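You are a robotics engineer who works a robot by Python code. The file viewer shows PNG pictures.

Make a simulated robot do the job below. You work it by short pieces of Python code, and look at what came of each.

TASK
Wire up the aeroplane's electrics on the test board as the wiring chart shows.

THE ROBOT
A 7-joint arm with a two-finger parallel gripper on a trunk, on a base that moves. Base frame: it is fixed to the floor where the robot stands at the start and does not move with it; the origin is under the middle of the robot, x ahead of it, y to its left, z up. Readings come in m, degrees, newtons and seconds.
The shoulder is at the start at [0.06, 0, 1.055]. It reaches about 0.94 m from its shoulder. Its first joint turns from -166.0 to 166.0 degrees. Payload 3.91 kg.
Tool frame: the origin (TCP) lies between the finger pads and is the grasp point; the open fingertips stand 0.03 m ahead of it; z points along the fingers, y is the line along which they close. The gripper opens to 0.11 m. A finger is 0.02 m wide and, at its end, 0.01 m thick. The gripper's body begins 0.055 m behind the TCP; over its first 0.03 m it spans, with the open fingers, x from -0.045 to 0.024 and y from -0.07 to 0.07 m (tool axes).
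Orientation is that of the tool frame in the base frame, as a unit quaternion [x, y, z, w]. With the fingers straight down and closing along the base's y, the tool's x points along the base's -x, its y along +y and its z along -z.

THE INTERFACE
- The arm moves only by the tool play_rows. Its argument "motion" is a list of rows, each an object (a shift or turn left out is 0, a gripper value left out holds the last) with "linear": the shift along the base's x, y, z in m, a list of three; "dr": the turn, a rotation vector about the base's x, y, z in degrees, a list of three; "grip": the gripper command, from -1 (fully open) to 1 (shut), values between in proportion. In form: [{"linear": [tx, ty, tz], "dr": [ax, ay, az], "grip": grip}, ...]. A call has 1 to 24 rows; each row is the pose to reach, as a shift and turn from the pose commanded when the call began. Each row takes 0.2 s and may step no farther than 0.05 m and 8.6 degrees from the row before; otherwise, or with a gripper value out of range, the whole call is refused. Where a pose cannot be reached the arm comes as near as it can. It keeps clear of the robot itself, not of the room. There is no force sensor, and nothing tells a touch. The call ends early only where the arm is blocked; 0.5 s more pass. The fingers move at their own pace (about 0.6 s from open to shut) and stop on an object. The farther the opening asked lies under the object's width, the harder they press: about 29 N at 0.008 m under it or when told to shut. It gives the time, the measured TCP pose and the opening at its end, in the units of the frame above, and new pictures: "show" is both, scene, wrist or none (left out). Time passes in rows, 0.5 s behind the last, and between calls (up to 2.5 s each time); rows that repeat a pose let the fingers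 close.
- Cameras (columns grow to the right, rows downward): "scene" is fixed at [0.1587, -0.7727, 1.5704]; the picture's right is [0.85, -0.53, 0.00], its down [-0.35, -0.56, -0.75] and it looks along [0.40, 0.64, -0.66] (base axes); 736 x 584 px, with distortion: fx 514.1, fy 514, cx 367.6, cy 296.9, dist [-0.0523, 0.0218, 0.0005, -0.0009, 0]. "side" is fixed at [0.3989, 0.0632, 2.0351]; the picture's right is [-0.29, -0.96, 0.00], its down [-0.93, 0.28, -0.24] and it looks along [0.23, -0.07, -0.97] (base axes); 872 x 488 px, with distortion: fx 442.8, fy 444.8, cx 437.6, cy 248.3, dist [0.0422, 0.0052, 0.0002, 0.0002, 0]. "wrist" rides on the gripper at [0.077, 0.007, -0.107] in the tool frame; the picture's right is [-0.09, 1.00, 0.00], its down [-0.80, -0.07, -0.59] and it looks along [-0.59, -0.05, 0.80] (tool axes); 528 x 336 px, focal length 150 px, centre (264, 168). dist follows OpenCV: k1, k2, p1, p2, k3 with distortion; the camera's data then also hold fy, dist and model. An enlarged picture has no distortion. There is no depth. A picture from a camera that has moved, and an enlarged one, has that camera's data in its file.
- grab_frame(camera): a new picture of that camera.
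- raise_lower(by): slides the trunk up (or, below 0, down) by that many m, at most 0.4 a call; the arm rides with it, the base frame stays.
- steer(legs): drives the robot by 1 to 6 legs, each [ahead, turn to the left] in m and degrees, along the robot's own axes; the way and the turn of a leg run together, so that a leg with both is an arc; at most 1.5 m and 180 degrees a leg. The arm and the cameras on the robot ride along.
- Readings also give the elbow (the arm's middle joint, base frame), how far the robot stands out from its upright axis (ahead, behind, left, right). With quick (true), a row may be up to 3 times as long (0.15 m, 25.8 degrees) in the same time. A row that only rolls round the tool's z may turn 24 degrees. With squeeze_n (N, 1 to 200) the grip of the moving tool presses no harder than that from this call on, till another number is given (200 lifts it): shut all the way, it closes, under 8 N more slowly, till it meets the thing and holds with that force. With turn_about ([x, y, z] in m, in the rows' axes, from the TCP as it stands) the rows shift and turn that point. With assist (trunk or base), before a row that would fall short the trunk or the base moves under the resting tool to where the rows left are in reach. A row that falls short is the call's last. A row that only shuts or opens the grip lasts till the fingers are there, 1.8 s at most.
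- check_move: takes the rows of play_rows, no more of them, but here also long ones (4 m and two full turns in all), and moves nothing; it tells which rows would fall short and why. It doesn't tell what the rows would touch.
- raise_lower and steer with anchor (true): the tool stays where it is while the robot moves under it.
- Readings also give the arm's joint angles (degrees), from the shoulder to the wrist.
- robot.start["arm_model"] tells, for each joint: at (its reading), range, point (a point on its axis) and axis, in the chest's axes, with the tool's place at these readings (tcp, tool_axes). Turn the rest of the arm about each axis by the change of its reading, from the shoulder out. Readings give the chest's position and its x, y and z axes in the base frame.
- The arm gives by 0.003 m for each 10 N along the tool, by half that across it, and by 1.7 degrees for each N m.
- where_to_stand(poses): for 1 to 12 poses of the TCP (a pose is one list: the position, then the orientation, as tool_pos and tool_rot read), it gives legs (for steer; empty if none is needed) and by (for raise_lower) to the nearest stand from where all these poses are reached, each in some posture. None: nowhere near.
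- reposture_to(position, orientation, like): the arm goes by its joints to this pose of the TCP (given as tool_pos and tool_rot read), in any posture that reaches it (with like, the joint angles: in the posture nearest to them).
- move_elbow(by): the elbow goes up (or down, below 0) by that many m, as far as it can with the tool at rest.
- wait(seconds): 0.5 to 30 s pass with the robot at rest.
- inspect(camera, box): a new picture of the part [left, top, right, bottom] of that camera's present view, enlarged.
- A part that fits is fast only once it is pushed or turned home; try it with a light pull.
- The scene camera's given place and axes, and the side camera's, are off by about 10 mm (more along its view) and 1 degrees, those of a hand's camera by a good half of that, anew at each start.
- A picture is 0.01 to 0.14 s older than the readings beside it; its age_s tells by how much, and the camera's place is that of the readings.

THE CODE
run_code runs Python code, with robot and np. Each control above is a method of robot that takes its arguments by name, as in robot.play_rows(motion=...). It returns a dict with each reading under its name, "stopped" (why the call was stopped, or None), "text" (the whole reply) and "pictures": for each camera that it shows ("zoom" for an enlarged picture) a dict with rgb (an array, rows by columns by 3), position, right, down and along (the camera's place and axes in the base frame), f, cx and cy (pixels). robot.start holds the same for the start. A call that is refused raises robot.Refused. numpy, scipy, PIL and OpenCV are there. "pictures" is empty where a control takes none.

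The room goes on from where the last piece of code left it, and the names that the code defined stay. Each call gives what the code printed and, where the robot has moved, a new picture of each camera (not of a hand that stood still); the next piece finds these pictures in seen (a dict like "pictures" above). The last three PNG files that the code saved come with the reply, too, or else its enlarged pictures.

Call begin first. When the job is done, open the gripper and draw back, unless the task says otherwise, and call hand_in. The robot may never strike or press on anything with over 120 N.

Request:
begin()

```text
The code runs in /workdir/runs/start0.
time: 0.0
tool_pos: [0.3057, -0.228, 1.1652]
tool_rot: [0.0, 1.0, -0.001, 0.0]
width: 0.11
joint angles: [-3.4, -10.1, -40.5, 114.3, -6.8, 73.5, -34.7]
elbow: [0.0239, -0.0256, 1.4345]
trunk travel left (down, up): [-0.5, 0.11]
robot x, y, heading: [0.0039, 0.0017, -0.1]
stands out: [0.36, 0.25, 0.258, 0.298]
chest position: [0.0004, 0.0005, 1.0556]
chest axes: [[1.0, 0.0, 0.0], [0.0, 1.0, 0.0], [0.0, 0.0, 1.0]]
at 0 s; pictures: scene, wrist, side
```

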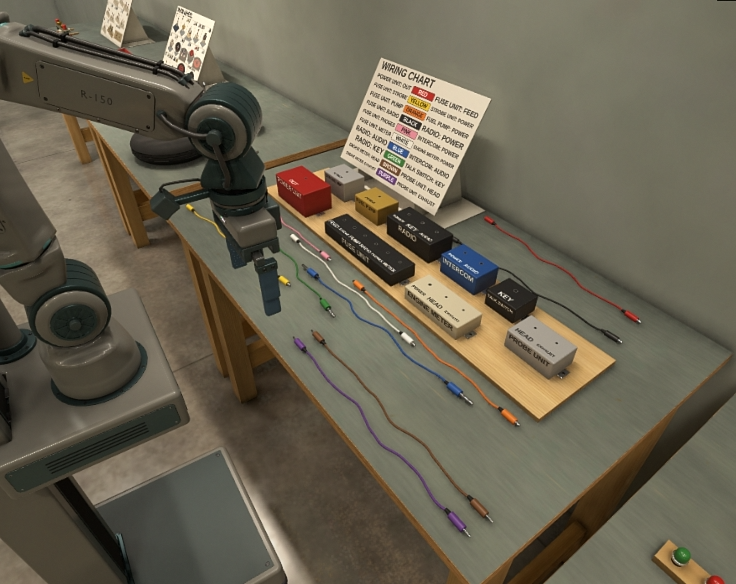

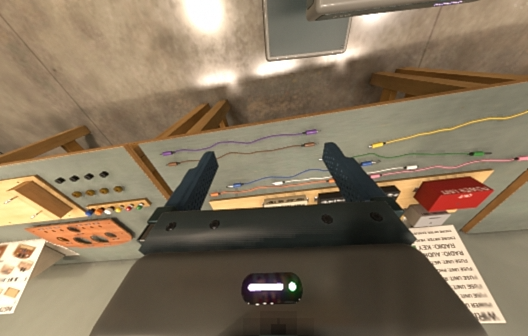

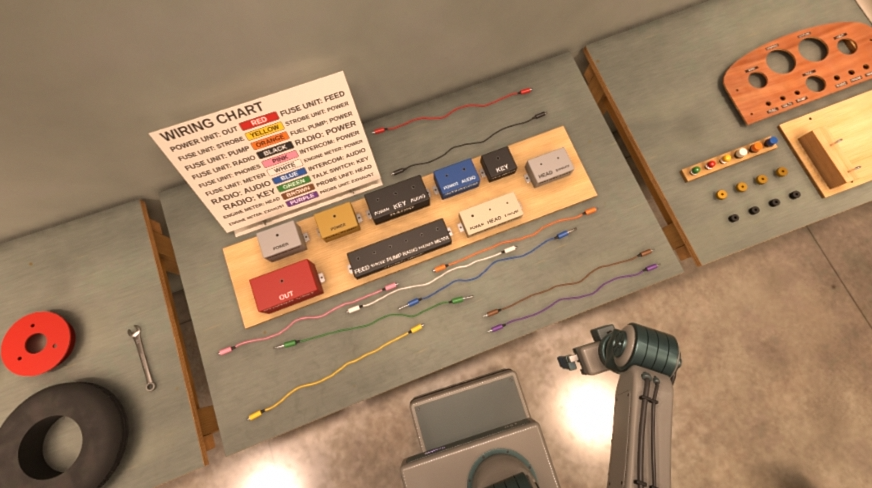

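```python
print(robot.start.keys())
print(robot.start['arm_model'])
for k,v in robot.start['pictures'].items():
    print(k,{a:b for a,b in v.items() if a!='rgb'})
r=robot.inspect(camera='side',box=[140,60,400,240])
print(r['text'])
print({a:b for a,b in r['pictures']['zoom'].items() if a!='rgb'}, r['pictures']['zoom']['rgb'].shape)
r=robot.inspect(camera='scene',box=[330,50,510,220])
r=robot.inspect(camera='side',box=[220,120,620,340])
```

```text
dict_keys(['stopped', 'text', 'time', 'tool_pos', 'tool_rot', 'width', 'joint angles', 'elbow', 'trunk travel left (down, up)', 'robot x, y, heading', 'stands out', 'chest position', 'chest axes', 'pictures', 'arm_model'])
{'at': [-3.4, -10.06, -40.49, 114.31, -6.78, 73.48, -34.74], 'range': [[-164.0, 164.0], [-84.0, 118.0], [-147.0, 147.0], [2.0, 147.0], [-164.0, 164.0], [-115.0, 115.0], [-172.0, 172.0]], 'point': [[0.06, 0.0, -0.1599], [0.06, 0.0, 0.0001], [0.0401, -0.0012, 0.1123], [0.0234, -0.0268, 0.3792], [0.1179, -0.0977, 0.3834], [0.3055, -0.2276, 0.3157], [0.3055, -0.2276, 0.2457]], 'axis': [[0.0, 0.0, -1.0], [-0.0593, 0.9982, 0.0], [-0.1744, -0.0104, 0.9846], [0.5931, 0.7971, 0.1134], [0.7881, -0.546, -0.2843], [0.5695, 0.822, 0.0002], [0.0002, 0.0002, -1.0]], 'slides': [False, False, False, False, False, False, False], 'tcp': [0.3055, -0.2276, 0.1107], 'tool_axes': [[-1.0, -0.0003, -0.0002], [-0.0003, 1.0, 0.0002], [0.0002, 0.0002, -1.0]]}
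scene {'position': array([ 0.1587, -0.7727,  1.5704]), 'right': array([ 0.8476, -0.5307,  0.    ]), 'down': array([-0.3482, -0.5561, -0.7547]), 'along': array([ 0.4005,  0.6396, -0.6561]), 'f': 514.1, 'cx': 367.6, 'cy': 296.9, 'fy': 514.0, 'dist': array([-0.0523,  0.0218,  0.0005, -0.0009,  0.    ]), 'model': 'radial', 'age_s': 0.12}
wrist {'position': array([ 0.2289, -0.2194,  1.2722]), 'right': array([ 0.0878,  0.9961, -0.0022]), 'down': array([ 0.8017, -0.0693,  0.5936]), 'along': array([ 0.5912, -0.0539, -0.8047]), 'f': 149.5, 'cx': 264.0, 'cy': 168.0, 'age_s': 0.12}
side {'position': array([0.3989, 0.0632, 2.0351]), 'right': array([-0.2862, -0.9582,  0.    ]), 'down': array([-0.9304,  0.2779, -0.239 ]), 'along': array([ 0.229 , -0.0684, -0.971 ]), 'f': 442.8, 'cx': 437.6, 'cy': 248.3, 'fy': 444.8, 'dist': array([0.0422, 0.0052, 0.0002, 0.0002, 0.    ]), 'model': 'radial', 'age_s': 0.111}
2.74 times; it has an f, cx and cy of its own
{'position': array([0.3989, 0.0632, 2.0351]), 'right': array([-0.2862, -0.9582,  0.    ]), 'down': array([-0.9304,  0.2779, -0.239 ]), 'along': array([ 0.229 , -0.0684, -0.971 ]), 'f': 1212.9, 'cx': 887.0, 'cy': 509.4, 'age_s': 0.111} (487, 872, 3)
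at 0 s; pictures: 002_zoom.png, 003_zoom.png, 004_zoom.png
```

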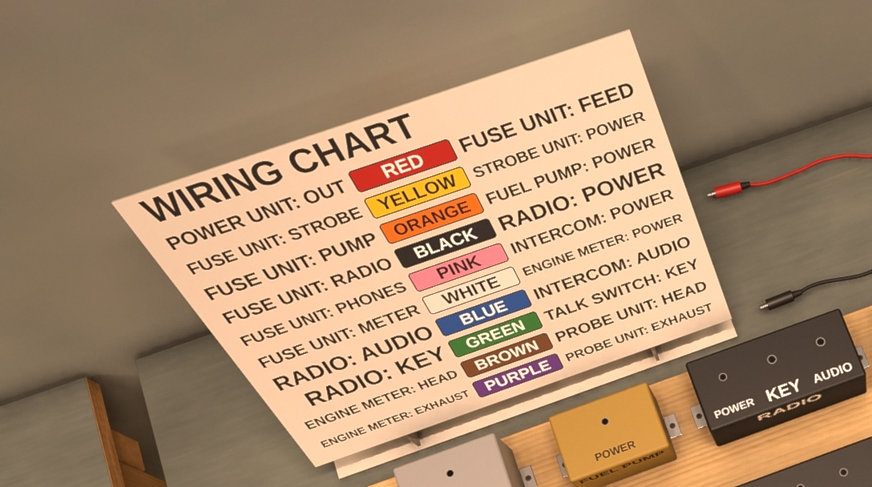

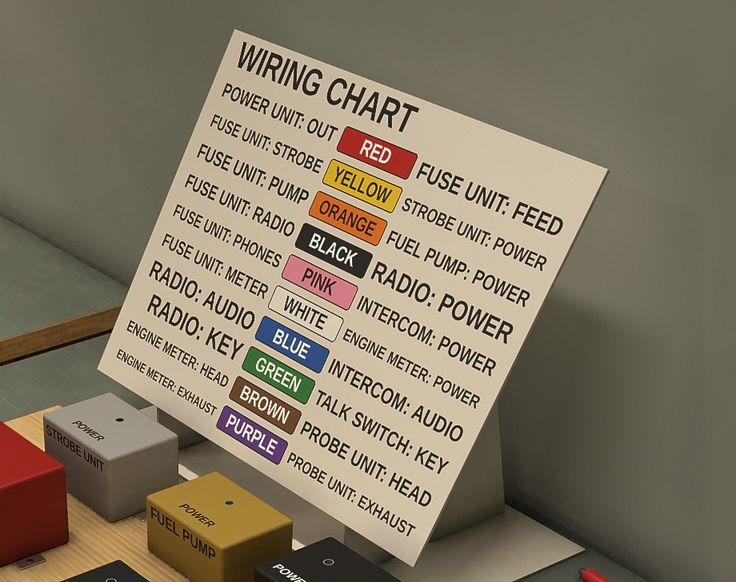

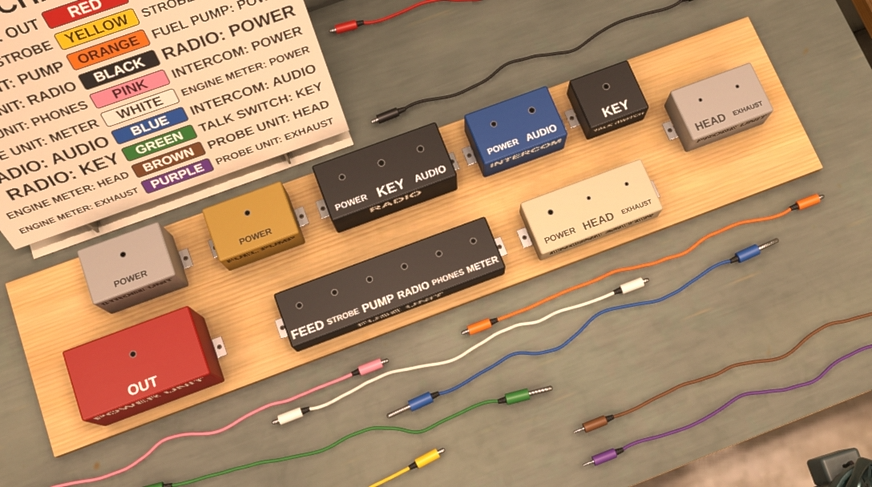

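```python
import cv2, os, pickle
from PIL import Image
def save(name,rgb): Image.fromarray(np.asarray(rgb).astype(np.uint8)).save(name)
r=robot.inspect(camera='scene',box=[430,360,552,457]); 
r=robot.inspect(camera='scene',box=[420,470,542,567]); 
r=robot.inspect(camera='scene',box=[270,230,392,327]); 
```

```text
at 0 s; pictures: 005_zoom.png, 006_zoom.png, 007_zoom.png
```

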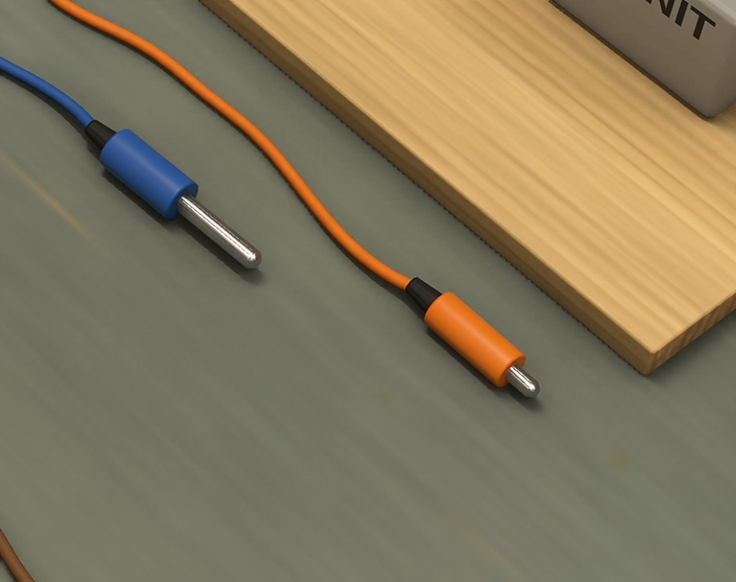

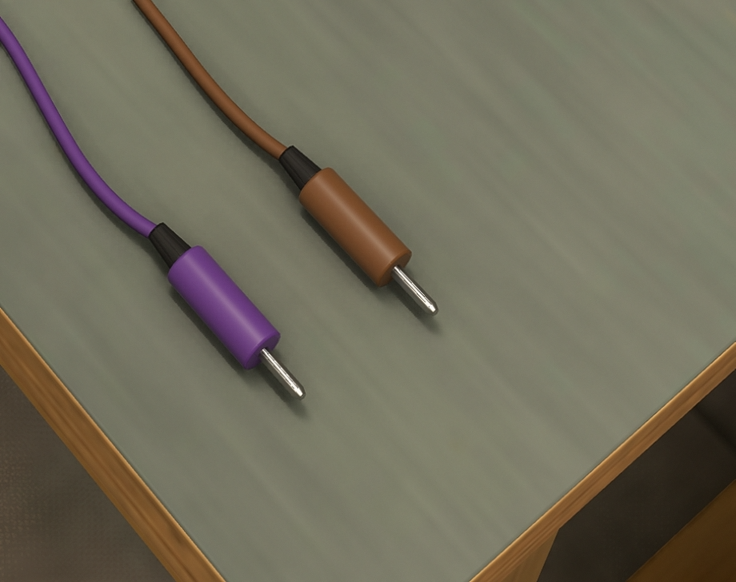

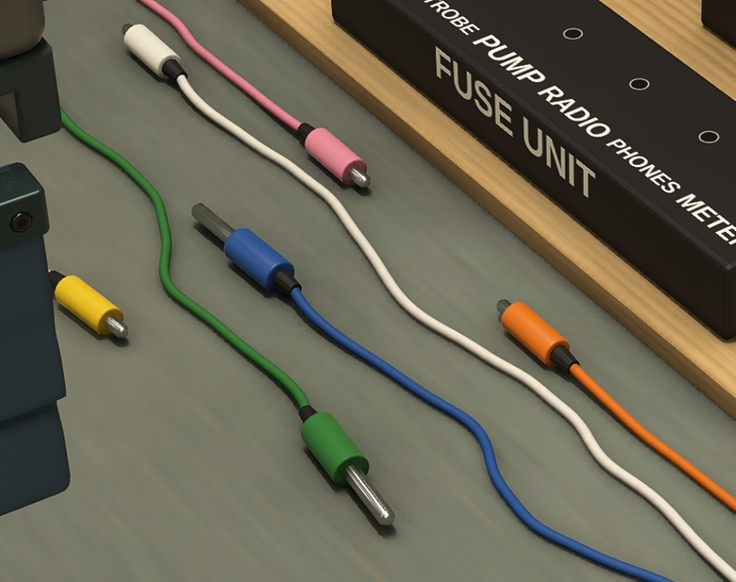

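```python
r=robot.inspect(camera='scene',box=[265,150,455,300]); 
r=robot.inspect(camera='scene',box=[395,235,595,395]); 
r=robot.inspect(camera='side',box=[200,260,500,430]); 
```

```text
at 0 s; pictures: 008_zoom.png, 009_zoom.png, 010_zoom.png
```

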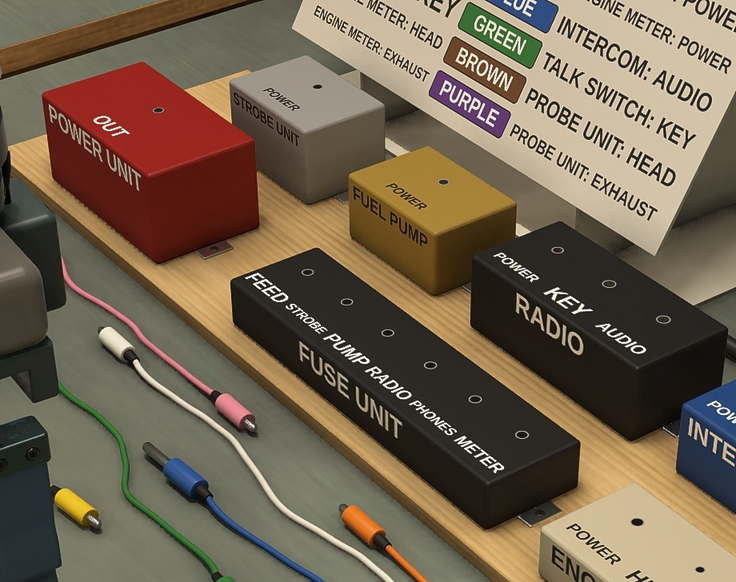

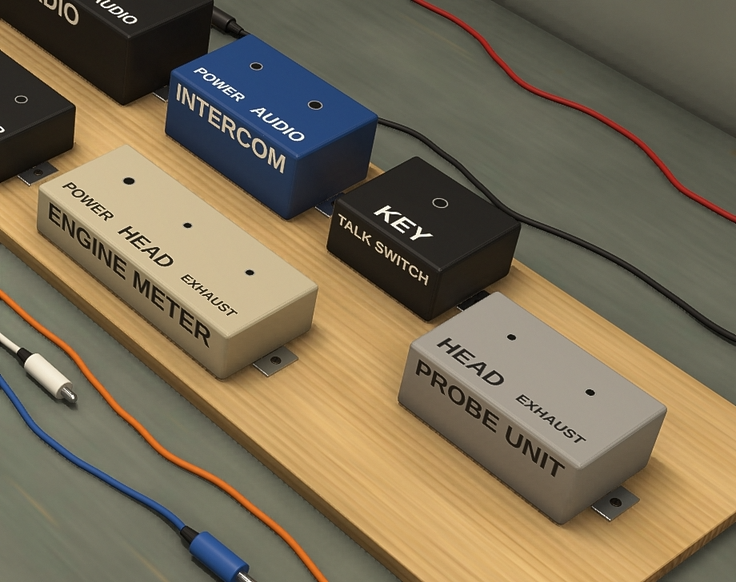

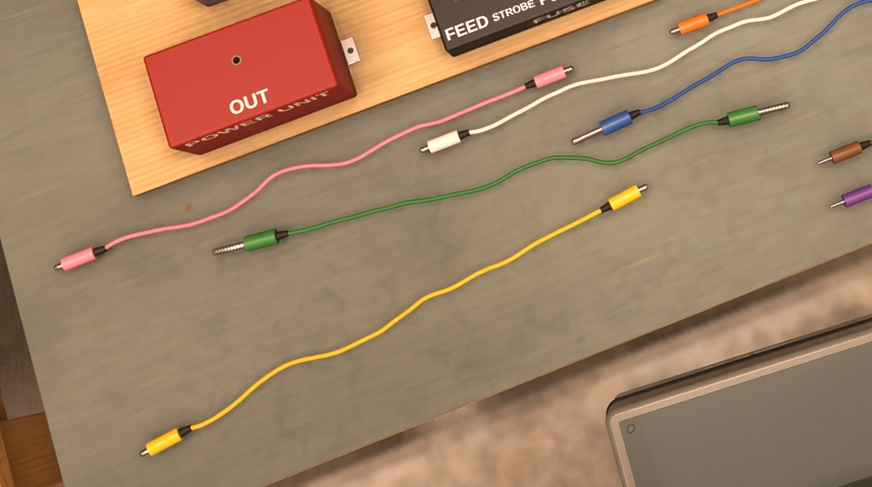

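```python
import time
from scipy.spatial.transform import Rotation as Rot
from scipy.optimize import least_squares
np.set_printoptions(precision=4,suppress=True,linewidth=160)
def camR(p): 
    M=np.array([p['right'],p['down'],p['along']],float).T
    U,S,Vt=np.linalg.svd(M); return U@Vt
def norm_xy(p,uv):
    uv=np.asarray(uv,float).reshape(-1,2)
    K=np.array([[p['f'],0,p['cx']],[0,p.get('fy',p['f']),p['cy']],[0,0,1]])
    d=np.asarray(p.get('dist',np.zeros(5)),float)
    return cv2.undistortPoints(uv.reshape(-1,1,2),K,d).reshape(-1,2)
def tri(rays):
    A=np.zeros((3,3));b=np.zeros(3)
    for o,d in rays:
        d=d/np.linalg.norm(d);P=np.eye(3)-np.outer(d,d);A+=P;b+=P@o
    X=np.linalg.solve(A,b)
    return X,[float(np.linalg.norm(np.cross(X-o,d/np.linalg.norm(d)))) for o,d in rays]
def ray0(p,uv):
    n=norm_xy(p,uv)[0]; return np.array(p['position']),camR(p)@np.array([n[0],n[1],1])
S0=robot.start['pictures']
pairs={'probe_ex':((555,331),(558,164)),'out':((306,179),(281,282)),'corner_board_r':((539,418),(597,196)),'purple_tip':((470,536),(661,266)),'red_tip':((641,323),(535,90)),'yel_tip':((291,286),(423,324))}
for k,(a,b) in pairs.items():
    print(k,tri([ray0(S0['scene'],a),ray0(S0['side'],b)]))
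r=robot.inspect(camera='wrist',box=[130,100,430,290])
r=robot.inspect(camera='scene',box=[140,120,340,320])
r=robot.inspect(camera='side',box=[540,300,700,400])
```

```text
probe_ex (array([ 0.7942, -0.396 ,  0.9176]), [0.0006392418426493758, 0.0006392418426494099])
out (array([0.6963, 0.3994, 0.8902]), [0.003261077035619005, 0.0032610770356190865])
corner_board_r (array([ 0.6883, -0.4904,  0.8482]), [0.007586023144124003, 0.0075860231441241665])
purple_tip (array([ 0.4543, -0.5815,  0.8499]), [0.005174833206098322, 0.005174833206098174])
red_tip (array([ 1.0548, -0.4347,  0.8416]), [0.01100531557795534, 0.011005315577955456])
yel_tip (array([0.4908, 0.0769, 0.8252]), [0.004374481599771148, 0.004374481599771259])
at 0 s; pictures: 011_zoom.png, 012_zoom.png, 013_zoom.png
```

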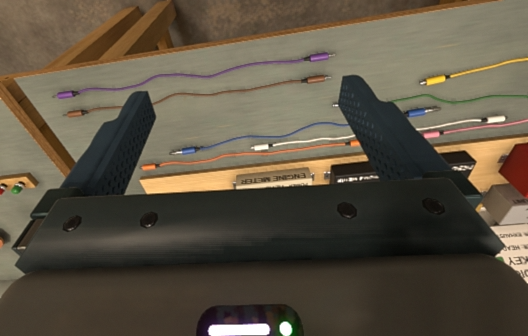

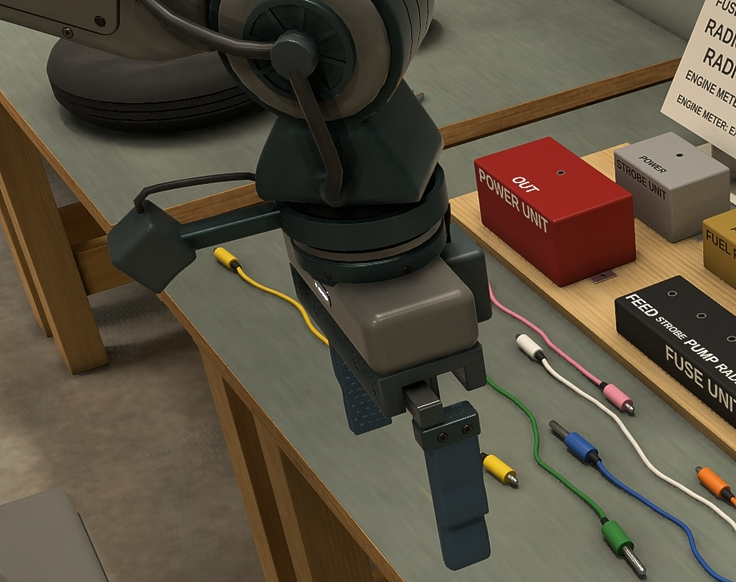

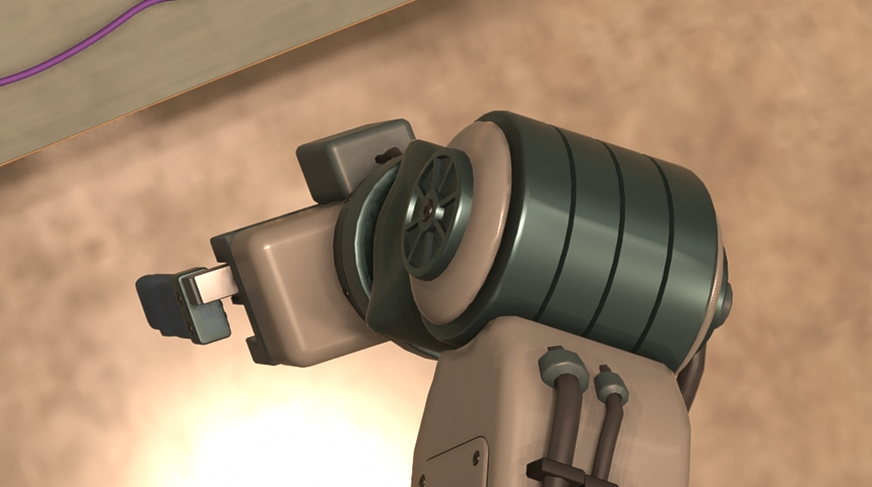

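```python
def insp(cam,box): 
    p=robot.inspect(camera=cam,box=[float(b) for b in box])['pictures']['zoom']; p['cam']=cam; return p
pa=insp('side',[220,120,620,340]); pb=insp('scene',[265,150,455,300]); pc=insp('scene',[395,235,595,395])
A=dict(strobe_power=(123,255),pump_power=(247,213),radio_power=(342,177),radio_key=(381,163),radio_audio=(420,149),ic_power=(494,124),ic_audio=(531,110),talk_key=(606,87),probe_head=(700,100),probe_ex=(738,87),em_power=(550,212),em_head=(588,198),em_ex=(626,184),out=(133,354),f_feed=(299,306),f_strobe=(334,292),f_pump=(369,279),f_radio=(404,266),f_phones=(439,253),f_meter=(473,240))
B=dict(out=(157,110),strobe_power=(317,87),pump_power=(443,182),radio_power=(557,250),radio_key=(609,284),radio_audio=(663,319),f_feed=(307,272),f_strobe=(346,302),f_pump=(387,333),f_radio=(430,365),f_phones=(475,399),f_meter=(521,435))
C=dict(ic_power=(256,66),ic_audio=(315,105),talk_key=(440,203),probe_head=(511,337),probe_ex=(590,392),em_power=(128,181),em_head=(187,225),em_ex=(249,272))
SOCK0={};NS={}
for k in A:
    p2,uv2=(pb,B[k]) if k in B else (pc,C[k])
    X,e=tri([ray0(pa,A[k]),ray0(p2,uv2)]); SOCK0[k]=X; print(k,X,round(e[0]*1000,1))
    NS[k]={'side':norm_xy(pa,A[k])[0],'scene':norm_xy(p2,uv2)[0]}
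SIZE={'scene':(736,584),'side':(872,488),'wrist':(528,336)}
def n2raw(cam,n):
    p=S0[cam]; K=np.array([[p['f'],0,p['cx']],[0,p.get('fy',p['f']),p['cy']],[0,0,1]])
    return cv2.projectPoints(np.array([[n[0],n[1],1.0]]),np.zeros(3),np.zeros(3),K,np.asarray(p.get('dist',np.zeros(5)),float))[0].ravel()
def zoom_n(cam,n,fac=6):
    u,v=n2raw(cam,n); W,H=SIZE[cam]; w,h=W/fac/2,H/fac/2
    u=min(max(u,w),W-w); v=min(max(v,h),H-h)
    return insp(cam,[u-w,v-h,u+w,v+h])
def n2uv(p,n): return np.array([p['cx']+p['f']*n[0],p['cy']+p['f']*n[1]])
def crop(rgb,uv,r,s):
    M=np.array([[s,0,(r-uv[0])*s],[0,s,(r-uv[1])*s]],float)
    return cv2.warpAffine(np.ascontiguousarray(rgb),M,(int(2*r*s),int(2*r*s)),flags=cv2.INTER_CUBIC)
def sheet(ims,cols):
    h=max(i.shape[0] for i in ims);w=max(i.shape[1] for i in ims);rows=(len(ims)+cols-1)//cols
    out=np.zeros((rows*h,cols*w,3),np.uint8)
    for n,i in enumerate(ims): out[(n//cols)*h:(n//cols)*h+i.shape[0],(n%cols)*w:(n%cols)*w+i.shape[1]]=i
    return out
ZS={}
t=time.time()
for cam in ['scene','side']:
    ims=[]
    for k in A:
        p=zoom_n(cam,NS[k][cam]); ZS[k,cam]=p
        ims.append(crop(p['rgb'],n2uv(p,NS[k][cam]),20,4))
    save(f'sock_{cam}.png',sheet(ims,5))
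print(time.time()-t, p['f'])
```

```text
strobe_power [0.8217 0.3859 0.884 ] 6.3
pump_power [0.8316 0.229  0.8789] 7.4
radio_power [0.839  0.104  0.8883] 8.3
radio_key [0.8426 0.0527 0.8892] 8.3
radio_audio [0.8457 0.0013 0.8911] 8.6
ic_power [ 0.8516 -0.0968  0.889 ] 9.2
ic_audio [ 0.8562 -0.1469  0.8891] 9.4
talk_key [ 0.8619 -0.2495  0.8819] 9.4
probe_head [ 0.8076 -0.3554  0.89  ] 9.6
probe_ex [ 0.8099 -0.4067  0.8922] 9.5
em_power [ 0.7251 -0.1321  0.8753] 8.5
em_head [ 0.7287 -0.1828  0.8766] 8.5
em_ex [ 0.7321 -0.2337  0.878 ] 8.7
out [0.6954 0.3956 0.8958] 5.4
f_feed [0.7029 0.1969 0.8661] 6.0
f_strobe [0.7065 0.1515 0.8671] 6.9
f_pump [0.7095 0.106  0.8684] 7.2
f_radio [0.7125 0.0603 0.8703] 7.4
f_phones [0.7153 0.0145 0.8719] 7.7
f_meter [ 0.7185 -0.0302  0.8727] 8.4
29.51606798171997 2661.8
at 0 s; pictures: sock_scene.png, sock_side.png
```

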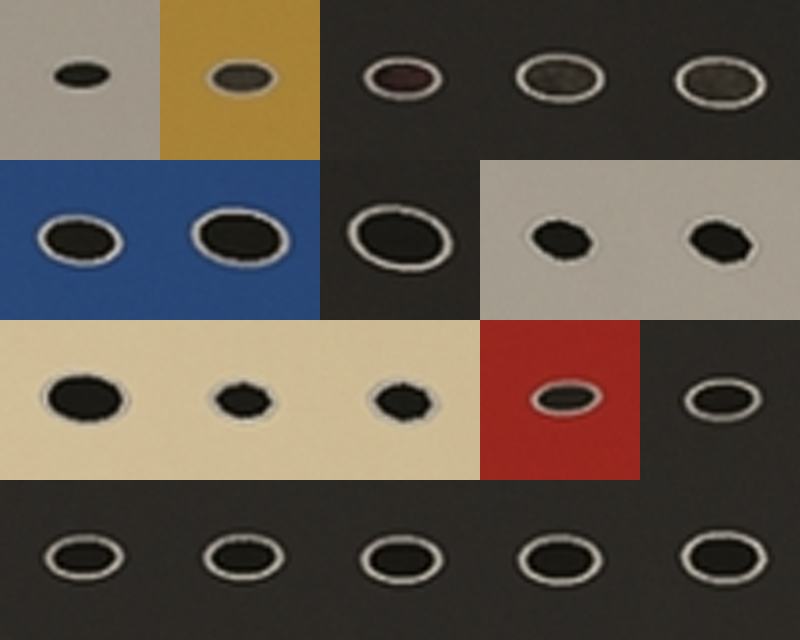

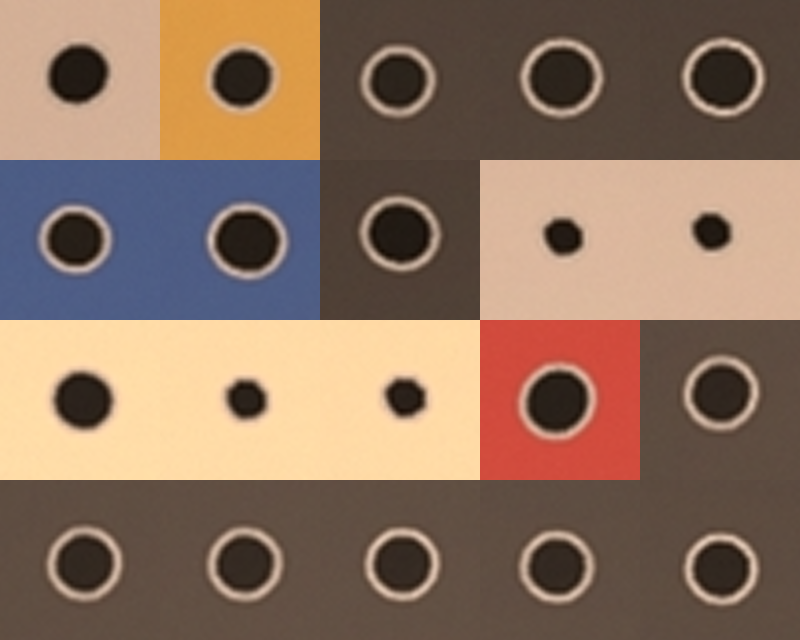

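```python
from scipy import ndimage as ndi
def symcenter(rgb,uv,rx,ry=None,search=6):
    ry=ry or rx
    g=ndi.gaussian_filter(np.asarray(rgb,float),(0.6,0.6,0))
    yy,xx=np.mgrid[-ry:ry+0.01:ry/14,-rx:rx+0.01:rx/14]; m=(xx/rx)**2+(yy/ry)**2<=1; xx=xx[m];yy=yy[m]
    def samp(c,s): return np.stack([ndi.map_coordinates(g[...,i],[c[1]+s*yy,c[0]+s*xx],order=1,mode='nearest') for i in range(3)],1)
    def cost(c):
        a=samp(c,1);b=samp(c,-1); return ((a-b)**2).sum()/(2*((a-a.mean(0))**2).sum()+1e-6+30*len(a))+ (30*len(a))/(2*((a-a.mean(0))**2).sum()+30*len(a))
    st=max(1,search/8)
    best=min(((cost((uv[0]+i,uv[1]+j)),uv[0]+i,uv[1]+j) for i in np.arange(-search,search+.1,st) for j in np.arange(-search,search+.1,st)))
    from scipy.optimize import minimize
    r=minimize(cost,best[1:],method='Nelder-Mead',options=dict(xatol=0.01,fatol=1e-6,initial_simplex=np.array(best[1:])+np.array([[0,0],[.7,0],[0,.7]])))
    return r.x,r.fun
def uv2n(p,uv): return norm_xy(p,uv)[0]
for cam in ['scene','side']:
    for k in A:
        p=ZS[k,cam]; uv0=n2uv(p,NS[k][cam])
        uv,c=symcenter(p['rgb'],uv0,15 if cam=='scene' else 13,11 if cam=='scene' else 13,3)
        NS[k][cam]=uv2n(p,uv); print(cam,k,(uv-uv0).round(1),round(c,3),end=' | ')
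print()
ST={'r':robot.start}
def upd(r):
    ST['r']=r
    if r.get('stopped'): print('STOPPED:',r['stopped'])
    return r
def pos(): return np.array(ST['r']['tool_pos'],float)
def rot(): return Rot.from_quat(ST['r']['tool_rot'])
def mkrows(dp,drv,grip=None,step=0.04,astep=7.0,minn=1):
    n=int(max(minn,np.ceil(np.linalg.norm(dp)/step),np.ceil(np.linalg.norm(drv)/astep)))
    rows=[]
    for i in range(1,n+1):
        row={'linear':[float(x) for x in dp*i/n],'dr':[float(x) for x in drv*i/n]}
        if grip is not None: row['grip']=float(grip)
        rows.append(row)
    return rows
def rel(dp,drv=(0,0,0),grip=None,step=0.04,astep=7.0,minn=1,hold=0,**kw):
    dp=np.array(dp,float);drv=np.array(drv,float)
    n=len(mkrows(dp,drv,grip,step,astep,minn)); parts=int(np.ceil(n/(24-hold)))
    for i in range(parts):
        rows=mkrows(dp/parts,drv/parts,grip,step,astep,int(np.ceil(minn/parts)))[:24]
        if i==parts-1: rows+= [rows[-1]]*min(hold,24-len(rows))
        r=upd(robot.play_rows(motion=rows,**kw))
        if r.get('stopped'): break
    return r
def goto(p,R=None,grip=None,**kw):
    R=rot() if R is None else R
    return rel(np.array(p)-pos(),(R*rot().inv()).as_rotvec(degrees=True),grip,**kw)
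def chk(p,R):
    return robot.check_move(motion=[{'linear':list(map(float,np.array(p)-pos())),'dr':list(map(float,(R*rot().inv()).as_rotvec(degrees=True)))}])['text']
def Rzx(z,x):
    z=np.array(z,float);z/=np.linalg.norm(z);x=np.array(x,float);x-=z*(x@z);x/=np.linalg.norm(x)
    return Rot.from_matrix(np.array([x,np.cross(z,x),z]).T)
def Rins(yaw=0,al=45):
    a=np.radians(al);h=np.array([np.cos(np.radians(yaw)),np.sin(np.radians(yaw)),0]);dn=np.array([0,0,-1.])
    return Rzx(np.cos(a)*dn+np.sin(a)*h,np.sin(a)*dn-np.cos(a)*h)
def Rpick(yaw,al=45):
    a=np.radians(al);h=np.array([np.cos(np.radians(yaw)),np.sin(np.radians(yaw)),0]);dn=np.array([0,0,-1.])
    return Rzx(np.cos(a)*h+np.sin(a)*dn,np.sin(a)*h-np.cos(a)*dn)
print(chk([0.62,-0.2,1.05],Rins(0,20)))
r=goto([0.62,-0.2,1.05],Rins(0,20),show='wrist'); print(r['text'])
print({a:b for a,b in r['pictures']['wrist'].items() if a!='rgb'})
```

```text
scene strobe_power [ 0.4 -1.3] 0.005 | scene pump_power [ 0.5 -0.7] 0.009 | scene radio_power [ 0.6 -0.5] 0.02 | scene radio_key [-0.  -0.6] 0.019 | scene radio_audio [-0.   0.5] 0.016 | scene ic_power [-0.1 -0. ] 0.008 | scene ic_audio [ 0.  -0.7] 0.015 | scene talk_key [-0.  -0.6] 0.019 | scene probe_head [ 0.5 -0. ] 0.005 | scene probe_ex [0.1 0.5] 0.004 | scene em_power [ 1.2 -0.4] 0.002 | scene em_head [0.8 0.1] 0.003 | scene em_ex [0.8 0.4] 0.004 | scene out [ 1.5 -0.6] 0.012 | scene f_feed [ 0.6 -0.2] 0.02 | scene f_strobe [ 1.  -0.8] 0.035 | scene f_pump [ 0.8 -0.8] 0.022 | scene f_radio [ 0.4 -0.2] 0.015 | scene f_phones [-0.1 -0.1] 0.014 | scene f_meter [ 0.9 -0.7] 0.011 | side strobe_power [-0.6 -1.5] 0.002 | side pump_power [ 0.4 -0.5] 0.002 | side radio_power [-0.5  0.2] 0.007 | side radio_key [ 0.3 -0.6] 0.005 | side radio_audio [ 0.7 -0.7] 0.007 | side ic_power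 [-1.2 -0.3] 0.006 | side ic_audio [1.7 0.1] 0.006 | side talk_key [-0.1 -1.7] 0.007 | side probe_head [ 0.8 -0.9] 0.003 | side probe_ex [-2.1 -2.2] 0.003 | side em_power [0.7 0. ] 0.001 | side em_head [ 1.5 -0.2] 0.002 | side em_ex [ 1.2 -0.7] 0.004 | side out [-0.7  0.2] 0.003 | side f_feed [ 0.2 -1.8] 0.006 | side f_strobe [1.  0.8] 0.006 | side f_pump [1.1 0.9] 0.007 | side f_radio [0.5 1. ] 0.005 | side f_phones [-0.9  1.6] 0.007 | side f_meter [0.2 2.2] 0.007 | 
every row is in reach
time: 2.3
tool_pos: [0.6242, -0.1954, 1.0507]
tool_rot: [0.0, 0.985, 0.002, 0.171]
width: 0.11
joint angles: [-0.3, 30.2, -30.9, 91.2, 31.8, 48.1, -43.3]
elbow: [0.2802, -0.0169, 1.3659]
joints allow a turn about the tool's z of: [240.0, -190.0]
trunk travel left (down, up): [-0.5, 0.11]
robot x, y, heading: [0.0039, 0.0017, -0.1]
stands out: [0.647, 0.25, 0.258, 0.266]
chest position: [0.0003, 0.0006, 1.0556]
chest axes: [[1.0, 0.0, 0.0001], [0.0, 1.0, -0.0001], [-0.0001, 0.0001, 1.0]]
{'position': array([ 0.5157, -0.1885,  1.1238]), 'right': array([0.0841, 0.996 , 0.0325]), 'down': array([ 0.5533, -0.0738,  0.8297]), 'along': array([ 0.8286, -0.0518, -0.5574]), 'f': 149.5, 'cx': 264.0, 'cy': 168.0, 'age_s': 0.123}
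at 2 s; pictures: scene, wrist, side
```

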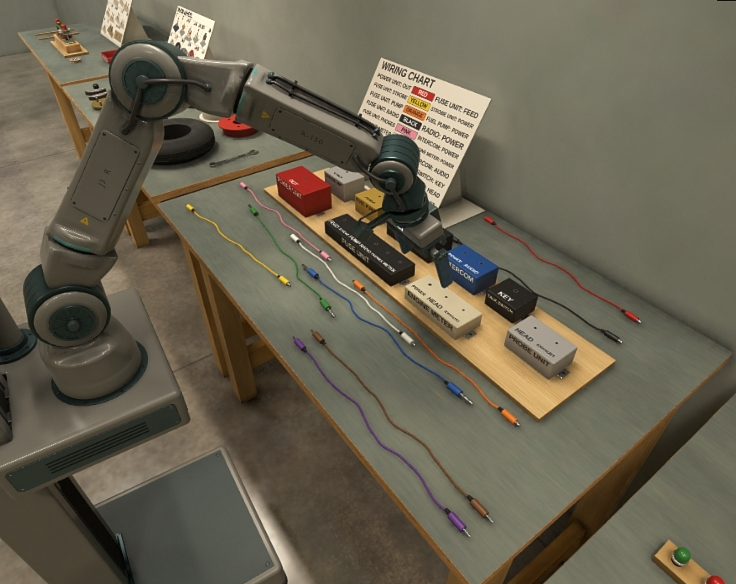

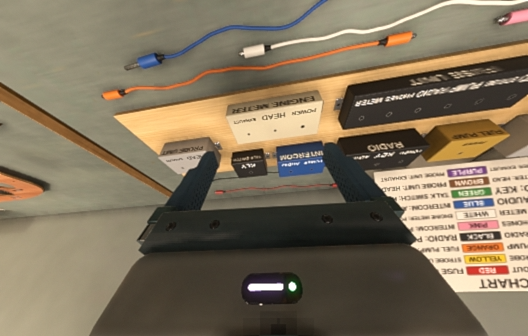

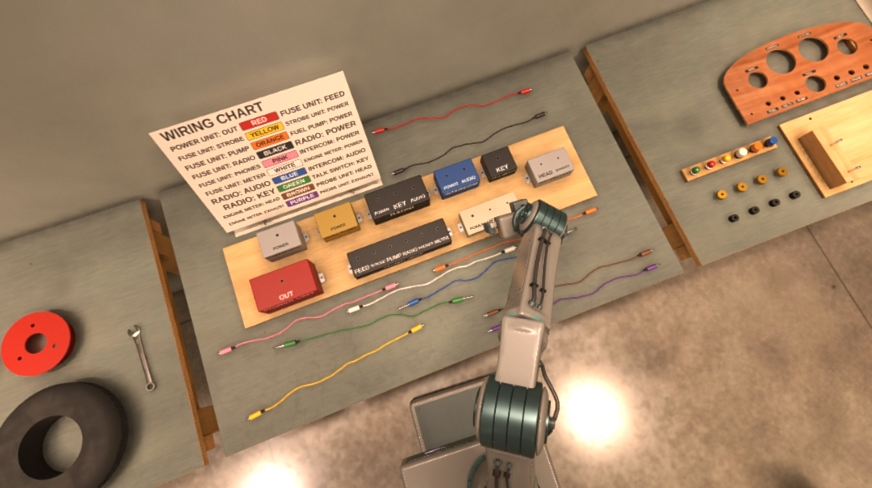

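```python
def sh(r=None):
    r=r or ST['r']; print(r['time'],r['tool_pos'],r['tool_rot'],r['width'],r['joint angles'],r['chest position'],r['robot x, y, heading'])
sh()
for i in range(2): sh(upd(robot.wait(seconds=1)))
for d in [(0.01,0,0),(-0.01,0,0),(0,0.01,0),(0,-0.01,0),(0,0,0.01),(0,0,-0.01),(0.001,0,0),(0.001,0,0),(0,0,0)]:
    sh(rel(d))
print(type(ST['r']['tool_pos']), repr(ST['r']['tool_rot']))
```

```text
2.3 [0.6242, -0.1954, 1.0507] [0.0, 0.985, 0.002, 0.171] 0.11 [-0.3, 30.2, -30.9, 91.2, 31.8, 48.1, -43.3] [0.0003, 0.0006, 1.0556] [0.0039, 0.0017, -0.1]
3.3 [0.6237, -0.1959, 1.0509] [0.001, 0.985, 0.002, 0.173] 0.11 [-0.1, 30.0, -30.7, 91.4, 32.1, 47.9, -43.6] [0.0005, 0.0005, 1.0556] [0.0039, 0.0017, -0.1]
4.3 [0.6237, -0.1959, 1.0509] [0.001, 0.985, 0.002, 0.173] 0.11 [-0.1, 30.0, -30.7, 91.4, 32.1, 47.9, -43.6] [0.0005, 0.0005, 1.0556] [0.0039, 0.0017, -0.1]
5.0 [0.6319, -0.1985, 1.0498] [0.001, 0.985, 0.002, 0.172] 0.11 [0.2, 31.1, -30.5, 89.6, 32.2, 48.6, -43.1] [0.0002, 0.0005, 1.0556] [0.0039, 0.0017, -0.1]
5.6 [0.622, -0.1982, 1.0506] [0.001, 0.985, 0.002, 0.173] 0.11 [0.3, 29.7, -30.6, 91.5, 32.0, 48.0, -43.9] [0.0004, 0.0005, 1.0556] [0.0039, 0.0017, -0.1]
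6.3 [0.6218, -0.19, 1.0503] [0.001, 0.985, 0.002, 0.172] 0.11 [-0.8, 29.2, -30.7, 92.3, 31.5, 47.4, -42.8] [0.0005, 0.0003, 1.0556] [0.0039, 0.0017, -0.1]
7.0 [0.6208, -0.1995, 1.0524] [0.001, 0.985, 0.002, 0.172] 0.11 [0.6, 29.6, -30.4, 91.6, 31.8, 48.0, -44.0] [0.0005, 0.0007, 1.0556] [0.0039, 0.0017, -0.1]
7.6 [0.6201, -0.1982, 1.0602] [0.001, 0.985, 0.002, 0.172] 0.11 [0.2, 29.0, -30.8, 91.0, 31.0, 49.1, -43.0] [0.0006, 0.0005, 1.0556] [0.0039, 0.0017, -0.1]
8.2 [0.6217, -0.2003, 1.0505] [0.001, 0.985, 0.002, 0.173] 0.11 [0.7, 29.6, -30.2, 91.7, 31.7, 47.9, -43.9] [0.0004, 0.0007, 1.0556] [0.0039, 0.0017, -0.1]
8.7 [0.6217, -0.2005, 1.0513] [0.001, 0.985, 0.002, 0.172] 0.11 [0.7, 29.8, -30.2, 91.4, 31.7, 47.9, -43.8] [0.0006, 0.0005, 1.0556] [0.0039, 0.0017, -0.1]
8.9 [0.6216, -0.2005, 1.0515] [0.001, 0.985, 0.002, 0.172] 0.11 [0.7, 29.8, -30.2, 91.4, 31.7, 47.9, -43.8] [0.0004, 0.0005, 1.0556] [0.0039, 0.0017, -0.1]
9.2 [0.6216, -0.2005, 1.0515] [0.001, 0.985, 0.002, 0.173] 0.11 [0.7, 29.8, -30.2, 91.4, 31.7, 47.9, -43.8] [0.0005, 0.0005, 1.0556] [0.0039, 0.0017, -0.1]
<class 'list'> [0.001, 0.985, 0.002, 0.173]
at 9 s; pictures: scene, wrist, side
```

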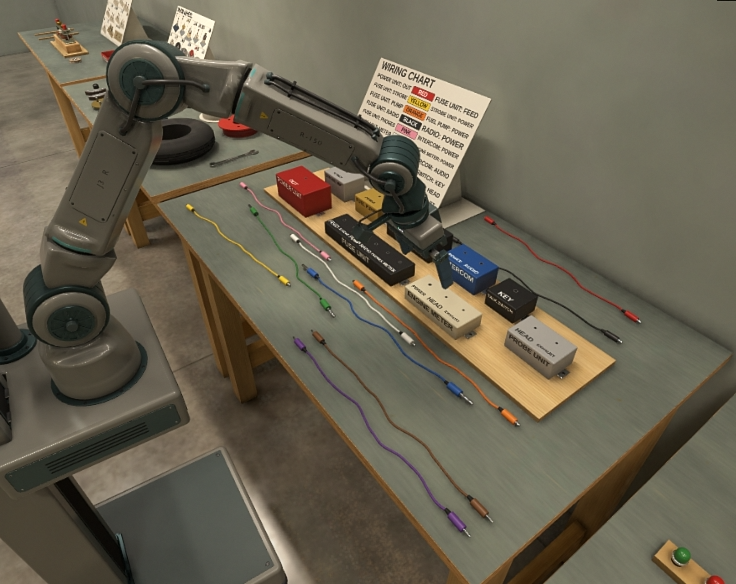

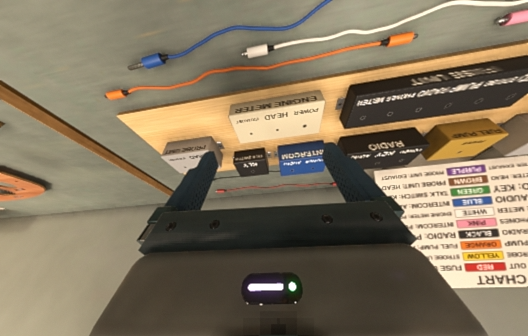

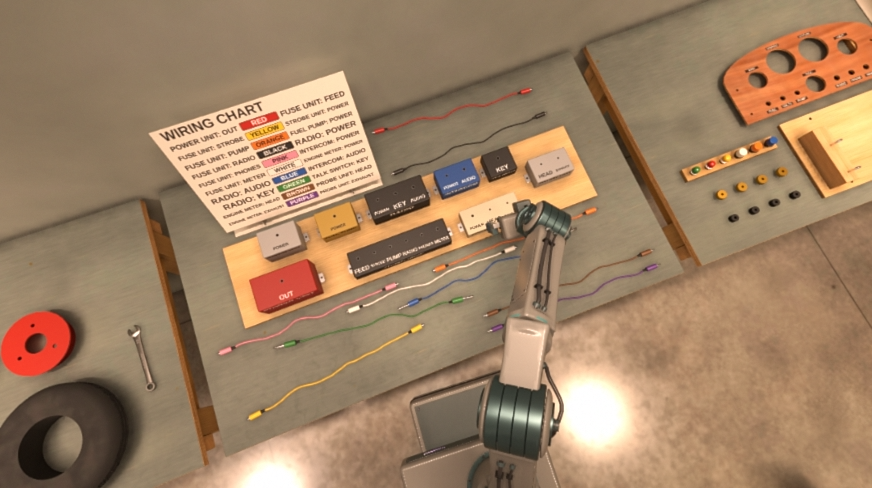

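```python
CMD={'p':np.array([0.622,-0.2,1.05]),'R':Rins(0,20)}
def cmove(p,R=None,**kw):
    R=CMD['R'] if R is None else R
    p=np.array(p,float)
    r=rel(p-CMD['p'],(R*CMD['R'].inv()).as_rotvec(degrees=True),**kw)
    CMD['p']=p;CMD['R']=R
    return r
def err(): return ((pos()-CMD['p'])*1000).round(1),(rot()*CMD['R'].inv()).as_rotvec(degrees=True).round(2)
for i in range(2):
    cmove(CMD['p'],hold=8); print(ST['r']['time'],err())
for d in [(0.01,0,0),(-0.01,0,0),(0,0.01,0),(0,-0.01,0),(0,0,0.01),(0,0,-0.01)]:
    cmove(CMD['p']+d,minn=4,hold=4); print(d,ST['r']['time'],err())
for d in [(0.001,0,0)]*4+[(0,0.001,0)]*4+[(0,-0.001,0)]*4:
    cmove(CMD['p']+d,hold=2); print(d,ST['r']['time'],err(),ST['r']['joint angles'])
```

```text
11.1 (array([-0.4, -0.5,  1.5]), array([ 0.25,  0.08, -0.07]))
13.0 (array([-0.4, -0.5,  1.5]), array([ 0.25,  0.08, -0.07]))
(0.01, 0, 0) 14.7 (array([ 0.6, -0.9, -0.1]), array([ 0.25,  0.08, -0.07]))
(-0.01, 0, 0) 16.4 (array([1.4, 0.5, 0.9]), array([ 0.25,  0.08, -0.07]))
(0, 0.01, 0) 18.1 (array([ 1.9, -0.9,  0. ]), array([ 0.25,  0.08, -0.07]))
(0, -0.01, 0) 19.8 (array([-0.2,  0. ,  1.4]), array([ 0.25,  0.08, -0.07]))
(0, 0, 0.01) 21.5 (array([ 0.1, -0.1,  1.1]), array([ 0.25,  0.08, -0.07]))
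(0, 0, -0.01) 23.2 (array([ 0.2, -1.3, -0.6]), array([ 0.25,  0.08, -0.07]))
(0.001, 0, 0) 23.9 (array([-0.1, -2.2, -0.6]), array([ 0.25,  0.19, -0.07])) [1.2, 29.9, -29.5, 91.2, 31.4, 47.8, -43.5]
(0.001, 0, 0) 24.6 (array([-1.1, -2.2, -0.5]), array([ 0.25,  0.08, -0.07])) [1.2, 29.9, -29.5, 91.2, 31.4, 47.8, -43.5]
(0.001, 0, 0) 25.3 (array([ 0.9, -1.1,  0.2]), array([ 0.25,  0.19, -0.07])) [1.1, 30.1, -29.5, 90.7, 31.4, 48.0, -43.3]
(0.001, 0, 0) 26.0 (array([ 0. , -0.2,  0.2]), array([ 0.25,  0.08, -0.07])) [1.1, 30.1, -29.5, 90.7, 31.3, 48.0, -43.2]
(0, 0.001, 0) 26.7 (array([1. , 0.4, 1.6]), array([ 0.25,  0.08, -0.07])) [0.9, 30.1, -29.5, 90.6, 31.3, 48.1, -43.0]
(0, 0.001, 0) 27.4 (array([-0.7, -0.4, -0.9]), array([ 0.25,  0.19, -0.07])) [0.9, 30.1, -29.5, 90.9, 31.3, 47.9, -43.0]
(0, 0.001, 0) 28.1 (array([ 0.3,  0.9, -0.1]), array([ 0.25,  0.08, -0.07])) [0.8, 30.1, -29.5, 90.8, 31.3, 47.8, -42.9]
(0, 0.001, 0) 28.8 (array([ 0.1,  0. , -0.8]), array([ 0.25,  0.08, -0.07])) [0.7, 30.1, -29.5, 90.8, 31.2, 47.8, -42.8]
(0, -0.001, 0) 29.5 (array([0.2, 0.6, 0. ]), array([ 0.25,  0.08, -0.07])) [0.8, 30.1, -29.4, 90.8, 31.3, 47.8, -42.9]
(0, -0.001, 0) 30.2 (array([ 0.3, -0.3, -1.2]), array([ 0.25,  0.08, -0.07])) [0.9, 30.1, -29.4, 90.9, 31.3, 47.8, -43.0]
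(0, -0.001, 0) 30.9 (array([ 1.8, -0.4, -0.2]), array([ 0.25,  0.08, -0.07])) [1.1, 30.2, -29.4, 90.7, 31.3, 47.9, -43.1]
(0, -0.001, 0) 31.6 (array([-0.1, -0.3, -0.9]), array([ 0.25,  0.08, -0.07])) [1.2, 30.2, -29.4, 90.7, 31.4, 47.9, -43.3]
at 32 s; pictures: scene, wrist, side
```

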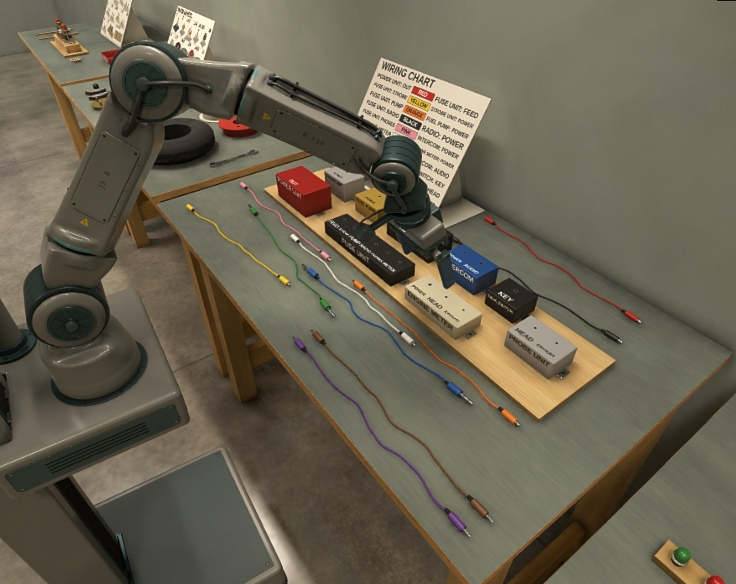

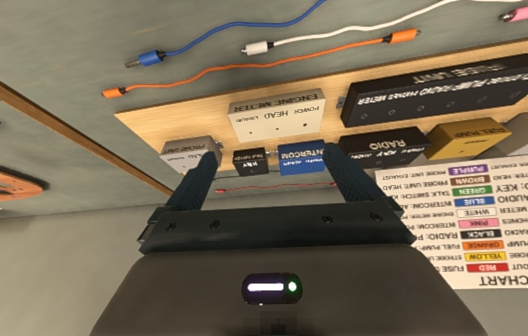

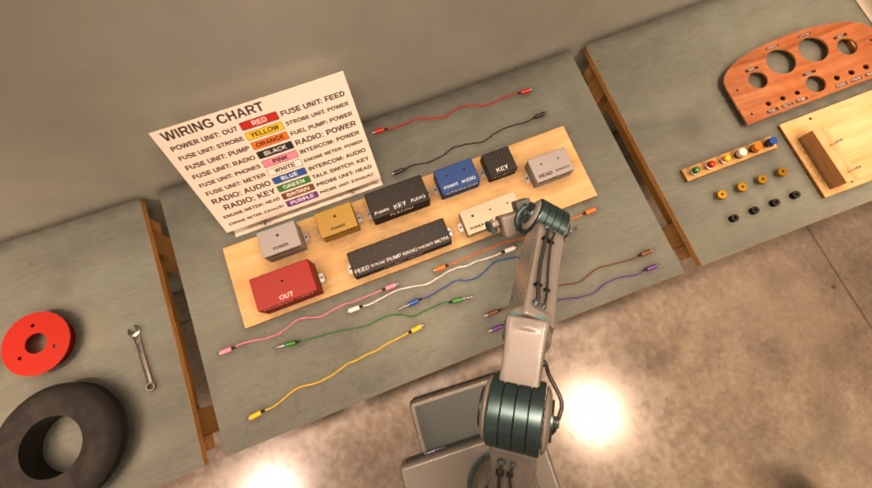

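```python
log=[]
for d in [(0,0,0)]+[(0,0.001,0)]*5+[(0,0,0.001)]*4+[(0,-0.001,0)]*3:
    cmove(CMD['p']+d,hold=2)
    p=insp('wrist',[232,100,320,156])
    log.append((CMD['p'].copy(),pos(),p))
save('w.png',log[0][2]['rgb'])
ref=cv2.cvtColor(log[0][2]['rgb'],cv2.COLOR_RGB2GRAY).astype(np.float32)
def tmatch(T,g):
    m=cv2.matchTemplate(g,T,cv2.TM_CCOEFF_NORMED); j,i=np.unravel_index(m.argmax(),m.shape)
    f=lambda a,b,c:0.5*(a-c)/(a-2*b+c)
    return np.array([i+f(*m[j,i-1:i+2]),j+f(*m[j-1:j+2,i])])
T=ref[100:220,150:400]
for c,m,p in log:
    g=cv2.cvtColor(p['rgb'],cv2.COLOR_RGB2GRAY).astype(np.float32)
    s=tmatch(T,g)-[150,100]
    print(((c-log[0][0])*1000).round(1),((m-log[0][0])*1000).round(1),(-s/p['f']*0.30*1000).round(2),p['position'],p['along'])
```

```text
[0. 0. 0.] [-0.1 -0.3 -0.9] [-0.  0.] [ 0.5174 -0.1937  1.1235] [ 0.8292 -0.0493 -0.5567]
[0. 1. 0.] [1.2 1.1 0.1] [1.02 1.29] [ 0.5176 -0.1919  1.1235] [ 0.8297 -0.0506 -0.556 ]
[0. 2. 0.] [-0.2  2.5  0.4] [2.74 0.75] [ 0.5181 -0.1905  1.1231] [ 0.8305 -0.0511 -0.5547]
[0. 3. 0.] [-0.8  3.5  1.6] [3.34 0.69] [ 0.5169 -0.1909  1.1239] [ 0.8296 -0.0493 -0.5563]
[0. 4. 0.] [0.3 3.1 0.8] [4.34 1.08] [ 0.5158 -0.1896  1.1245] [ 0.8301 -0.0499 -0.5555]
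[0. 5. 0.] [0.6 4.6 1. ] [6.04 0.47] [ 0.5169 -0.1877  1.124 ] [ 0.8296 -0.0483 -0.5563]
[0. 5. 1.] [0.7 4.7 1.1] [5.96 0.64] [ 0.5169 -0.1877  1.1241] [ 0.8297 -0.0483 -0.5561]
[0. 5. 2.] [-0.3  5.   1.8] [5.96 1.46] [ 0.5173 -0.187   1.1258] [ 0.831  -0.047  -0.5543]
[0. 5. 3.] [-1.   5.2  2.9] [5.5  1.68] [ 0.5164 -0.1876  1.1273] [ 0.8298 -0.0499 -0.5559]
[0. 5. 4.] [0.  5.5 3.8] [5.56 2.72] [ 0.5173 -0.1873  1.1254] [ 0.8297 -0.0492 -0.556 ]
[0. 4. 4.] [-1.4  3.8  4.5] [4.34 2.74] [ 0.5158 -0.1898  1.1281] [ 0.8298 -0.0492 -0.5558]
[0. 3. 4.] [-1.4  3.8  4.4] [4.38 2.68] [ 0.5158 -0.1897  1.1281] [ 0.8298 -0.0492 -0.5559]
[0. 2. 4.] [-0.4  2.9  4. ] [2.75 3.14] [ 0.5167 -0.1903  1.1269] [ 0.8295 -0.0494 -0.5563]
at 41 s; pictures: scene, wrist, side, w.png
```

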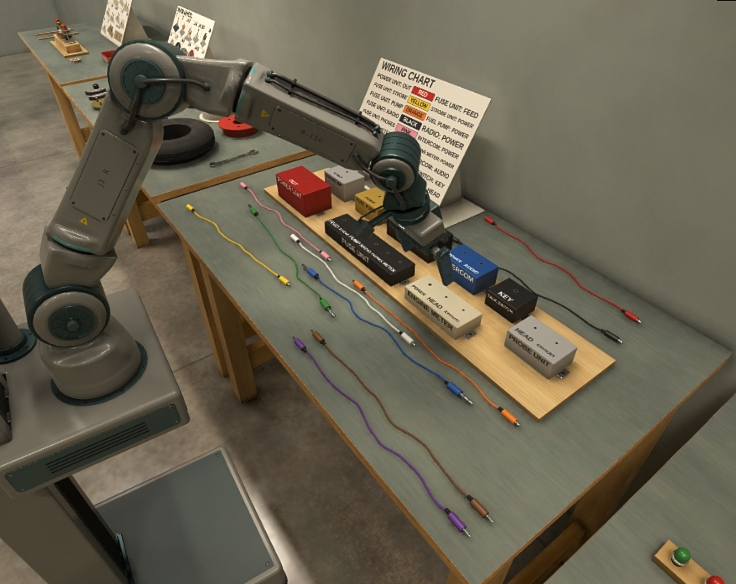

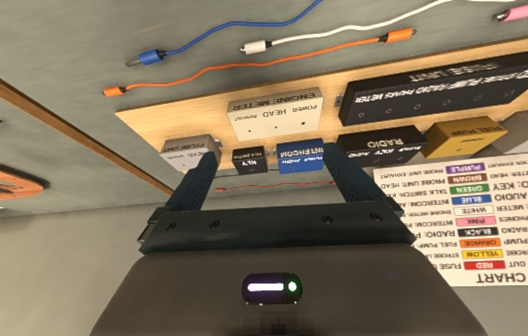

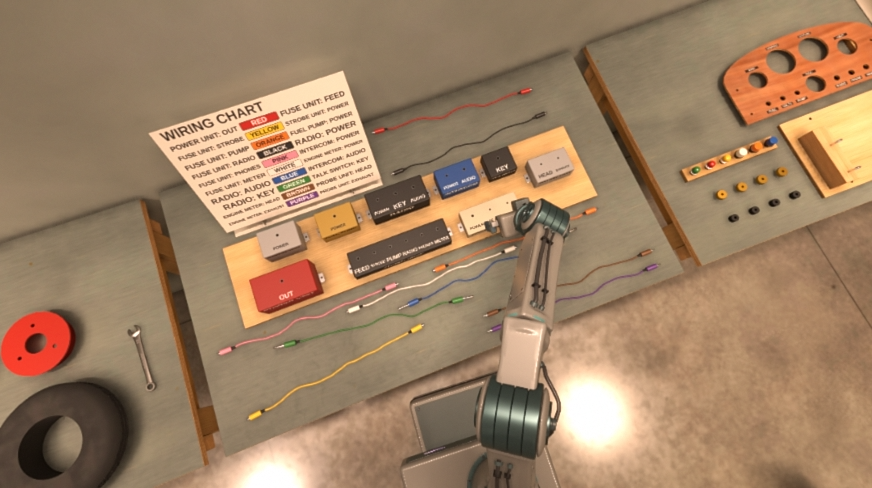

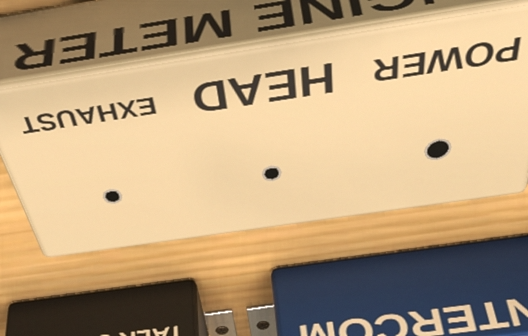

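```python
p1=insp('wrist',[232,100,320,156]); p2=insp('wrist',[340,60,516,172]); p3=insp('wrist',[150,110,326,222])
VIEW0=dict(pos=pos(),R=rot(),cmdp=CMD['p'].copy(),cmdR=CMD['R'],cp=p1['position'],cR=camR(p1))
Rt=rot().as_matrix(); print(Rt.T@(p1['position']-pos()), Rt.T@camR(p1))
save('w.png',sheet([p1['rgb'],p2['rgb'],p3['rgb']],2))
```

```text
[ 0.0778  0.007  -0.1055] [[-0.0866 -0.8013 -0.592 ]
 [ 0.9962 -0.0701 -0.0508]
 [-0.0009 -0.5942  0.8043]]
at 41 s; pictures: w.png
```

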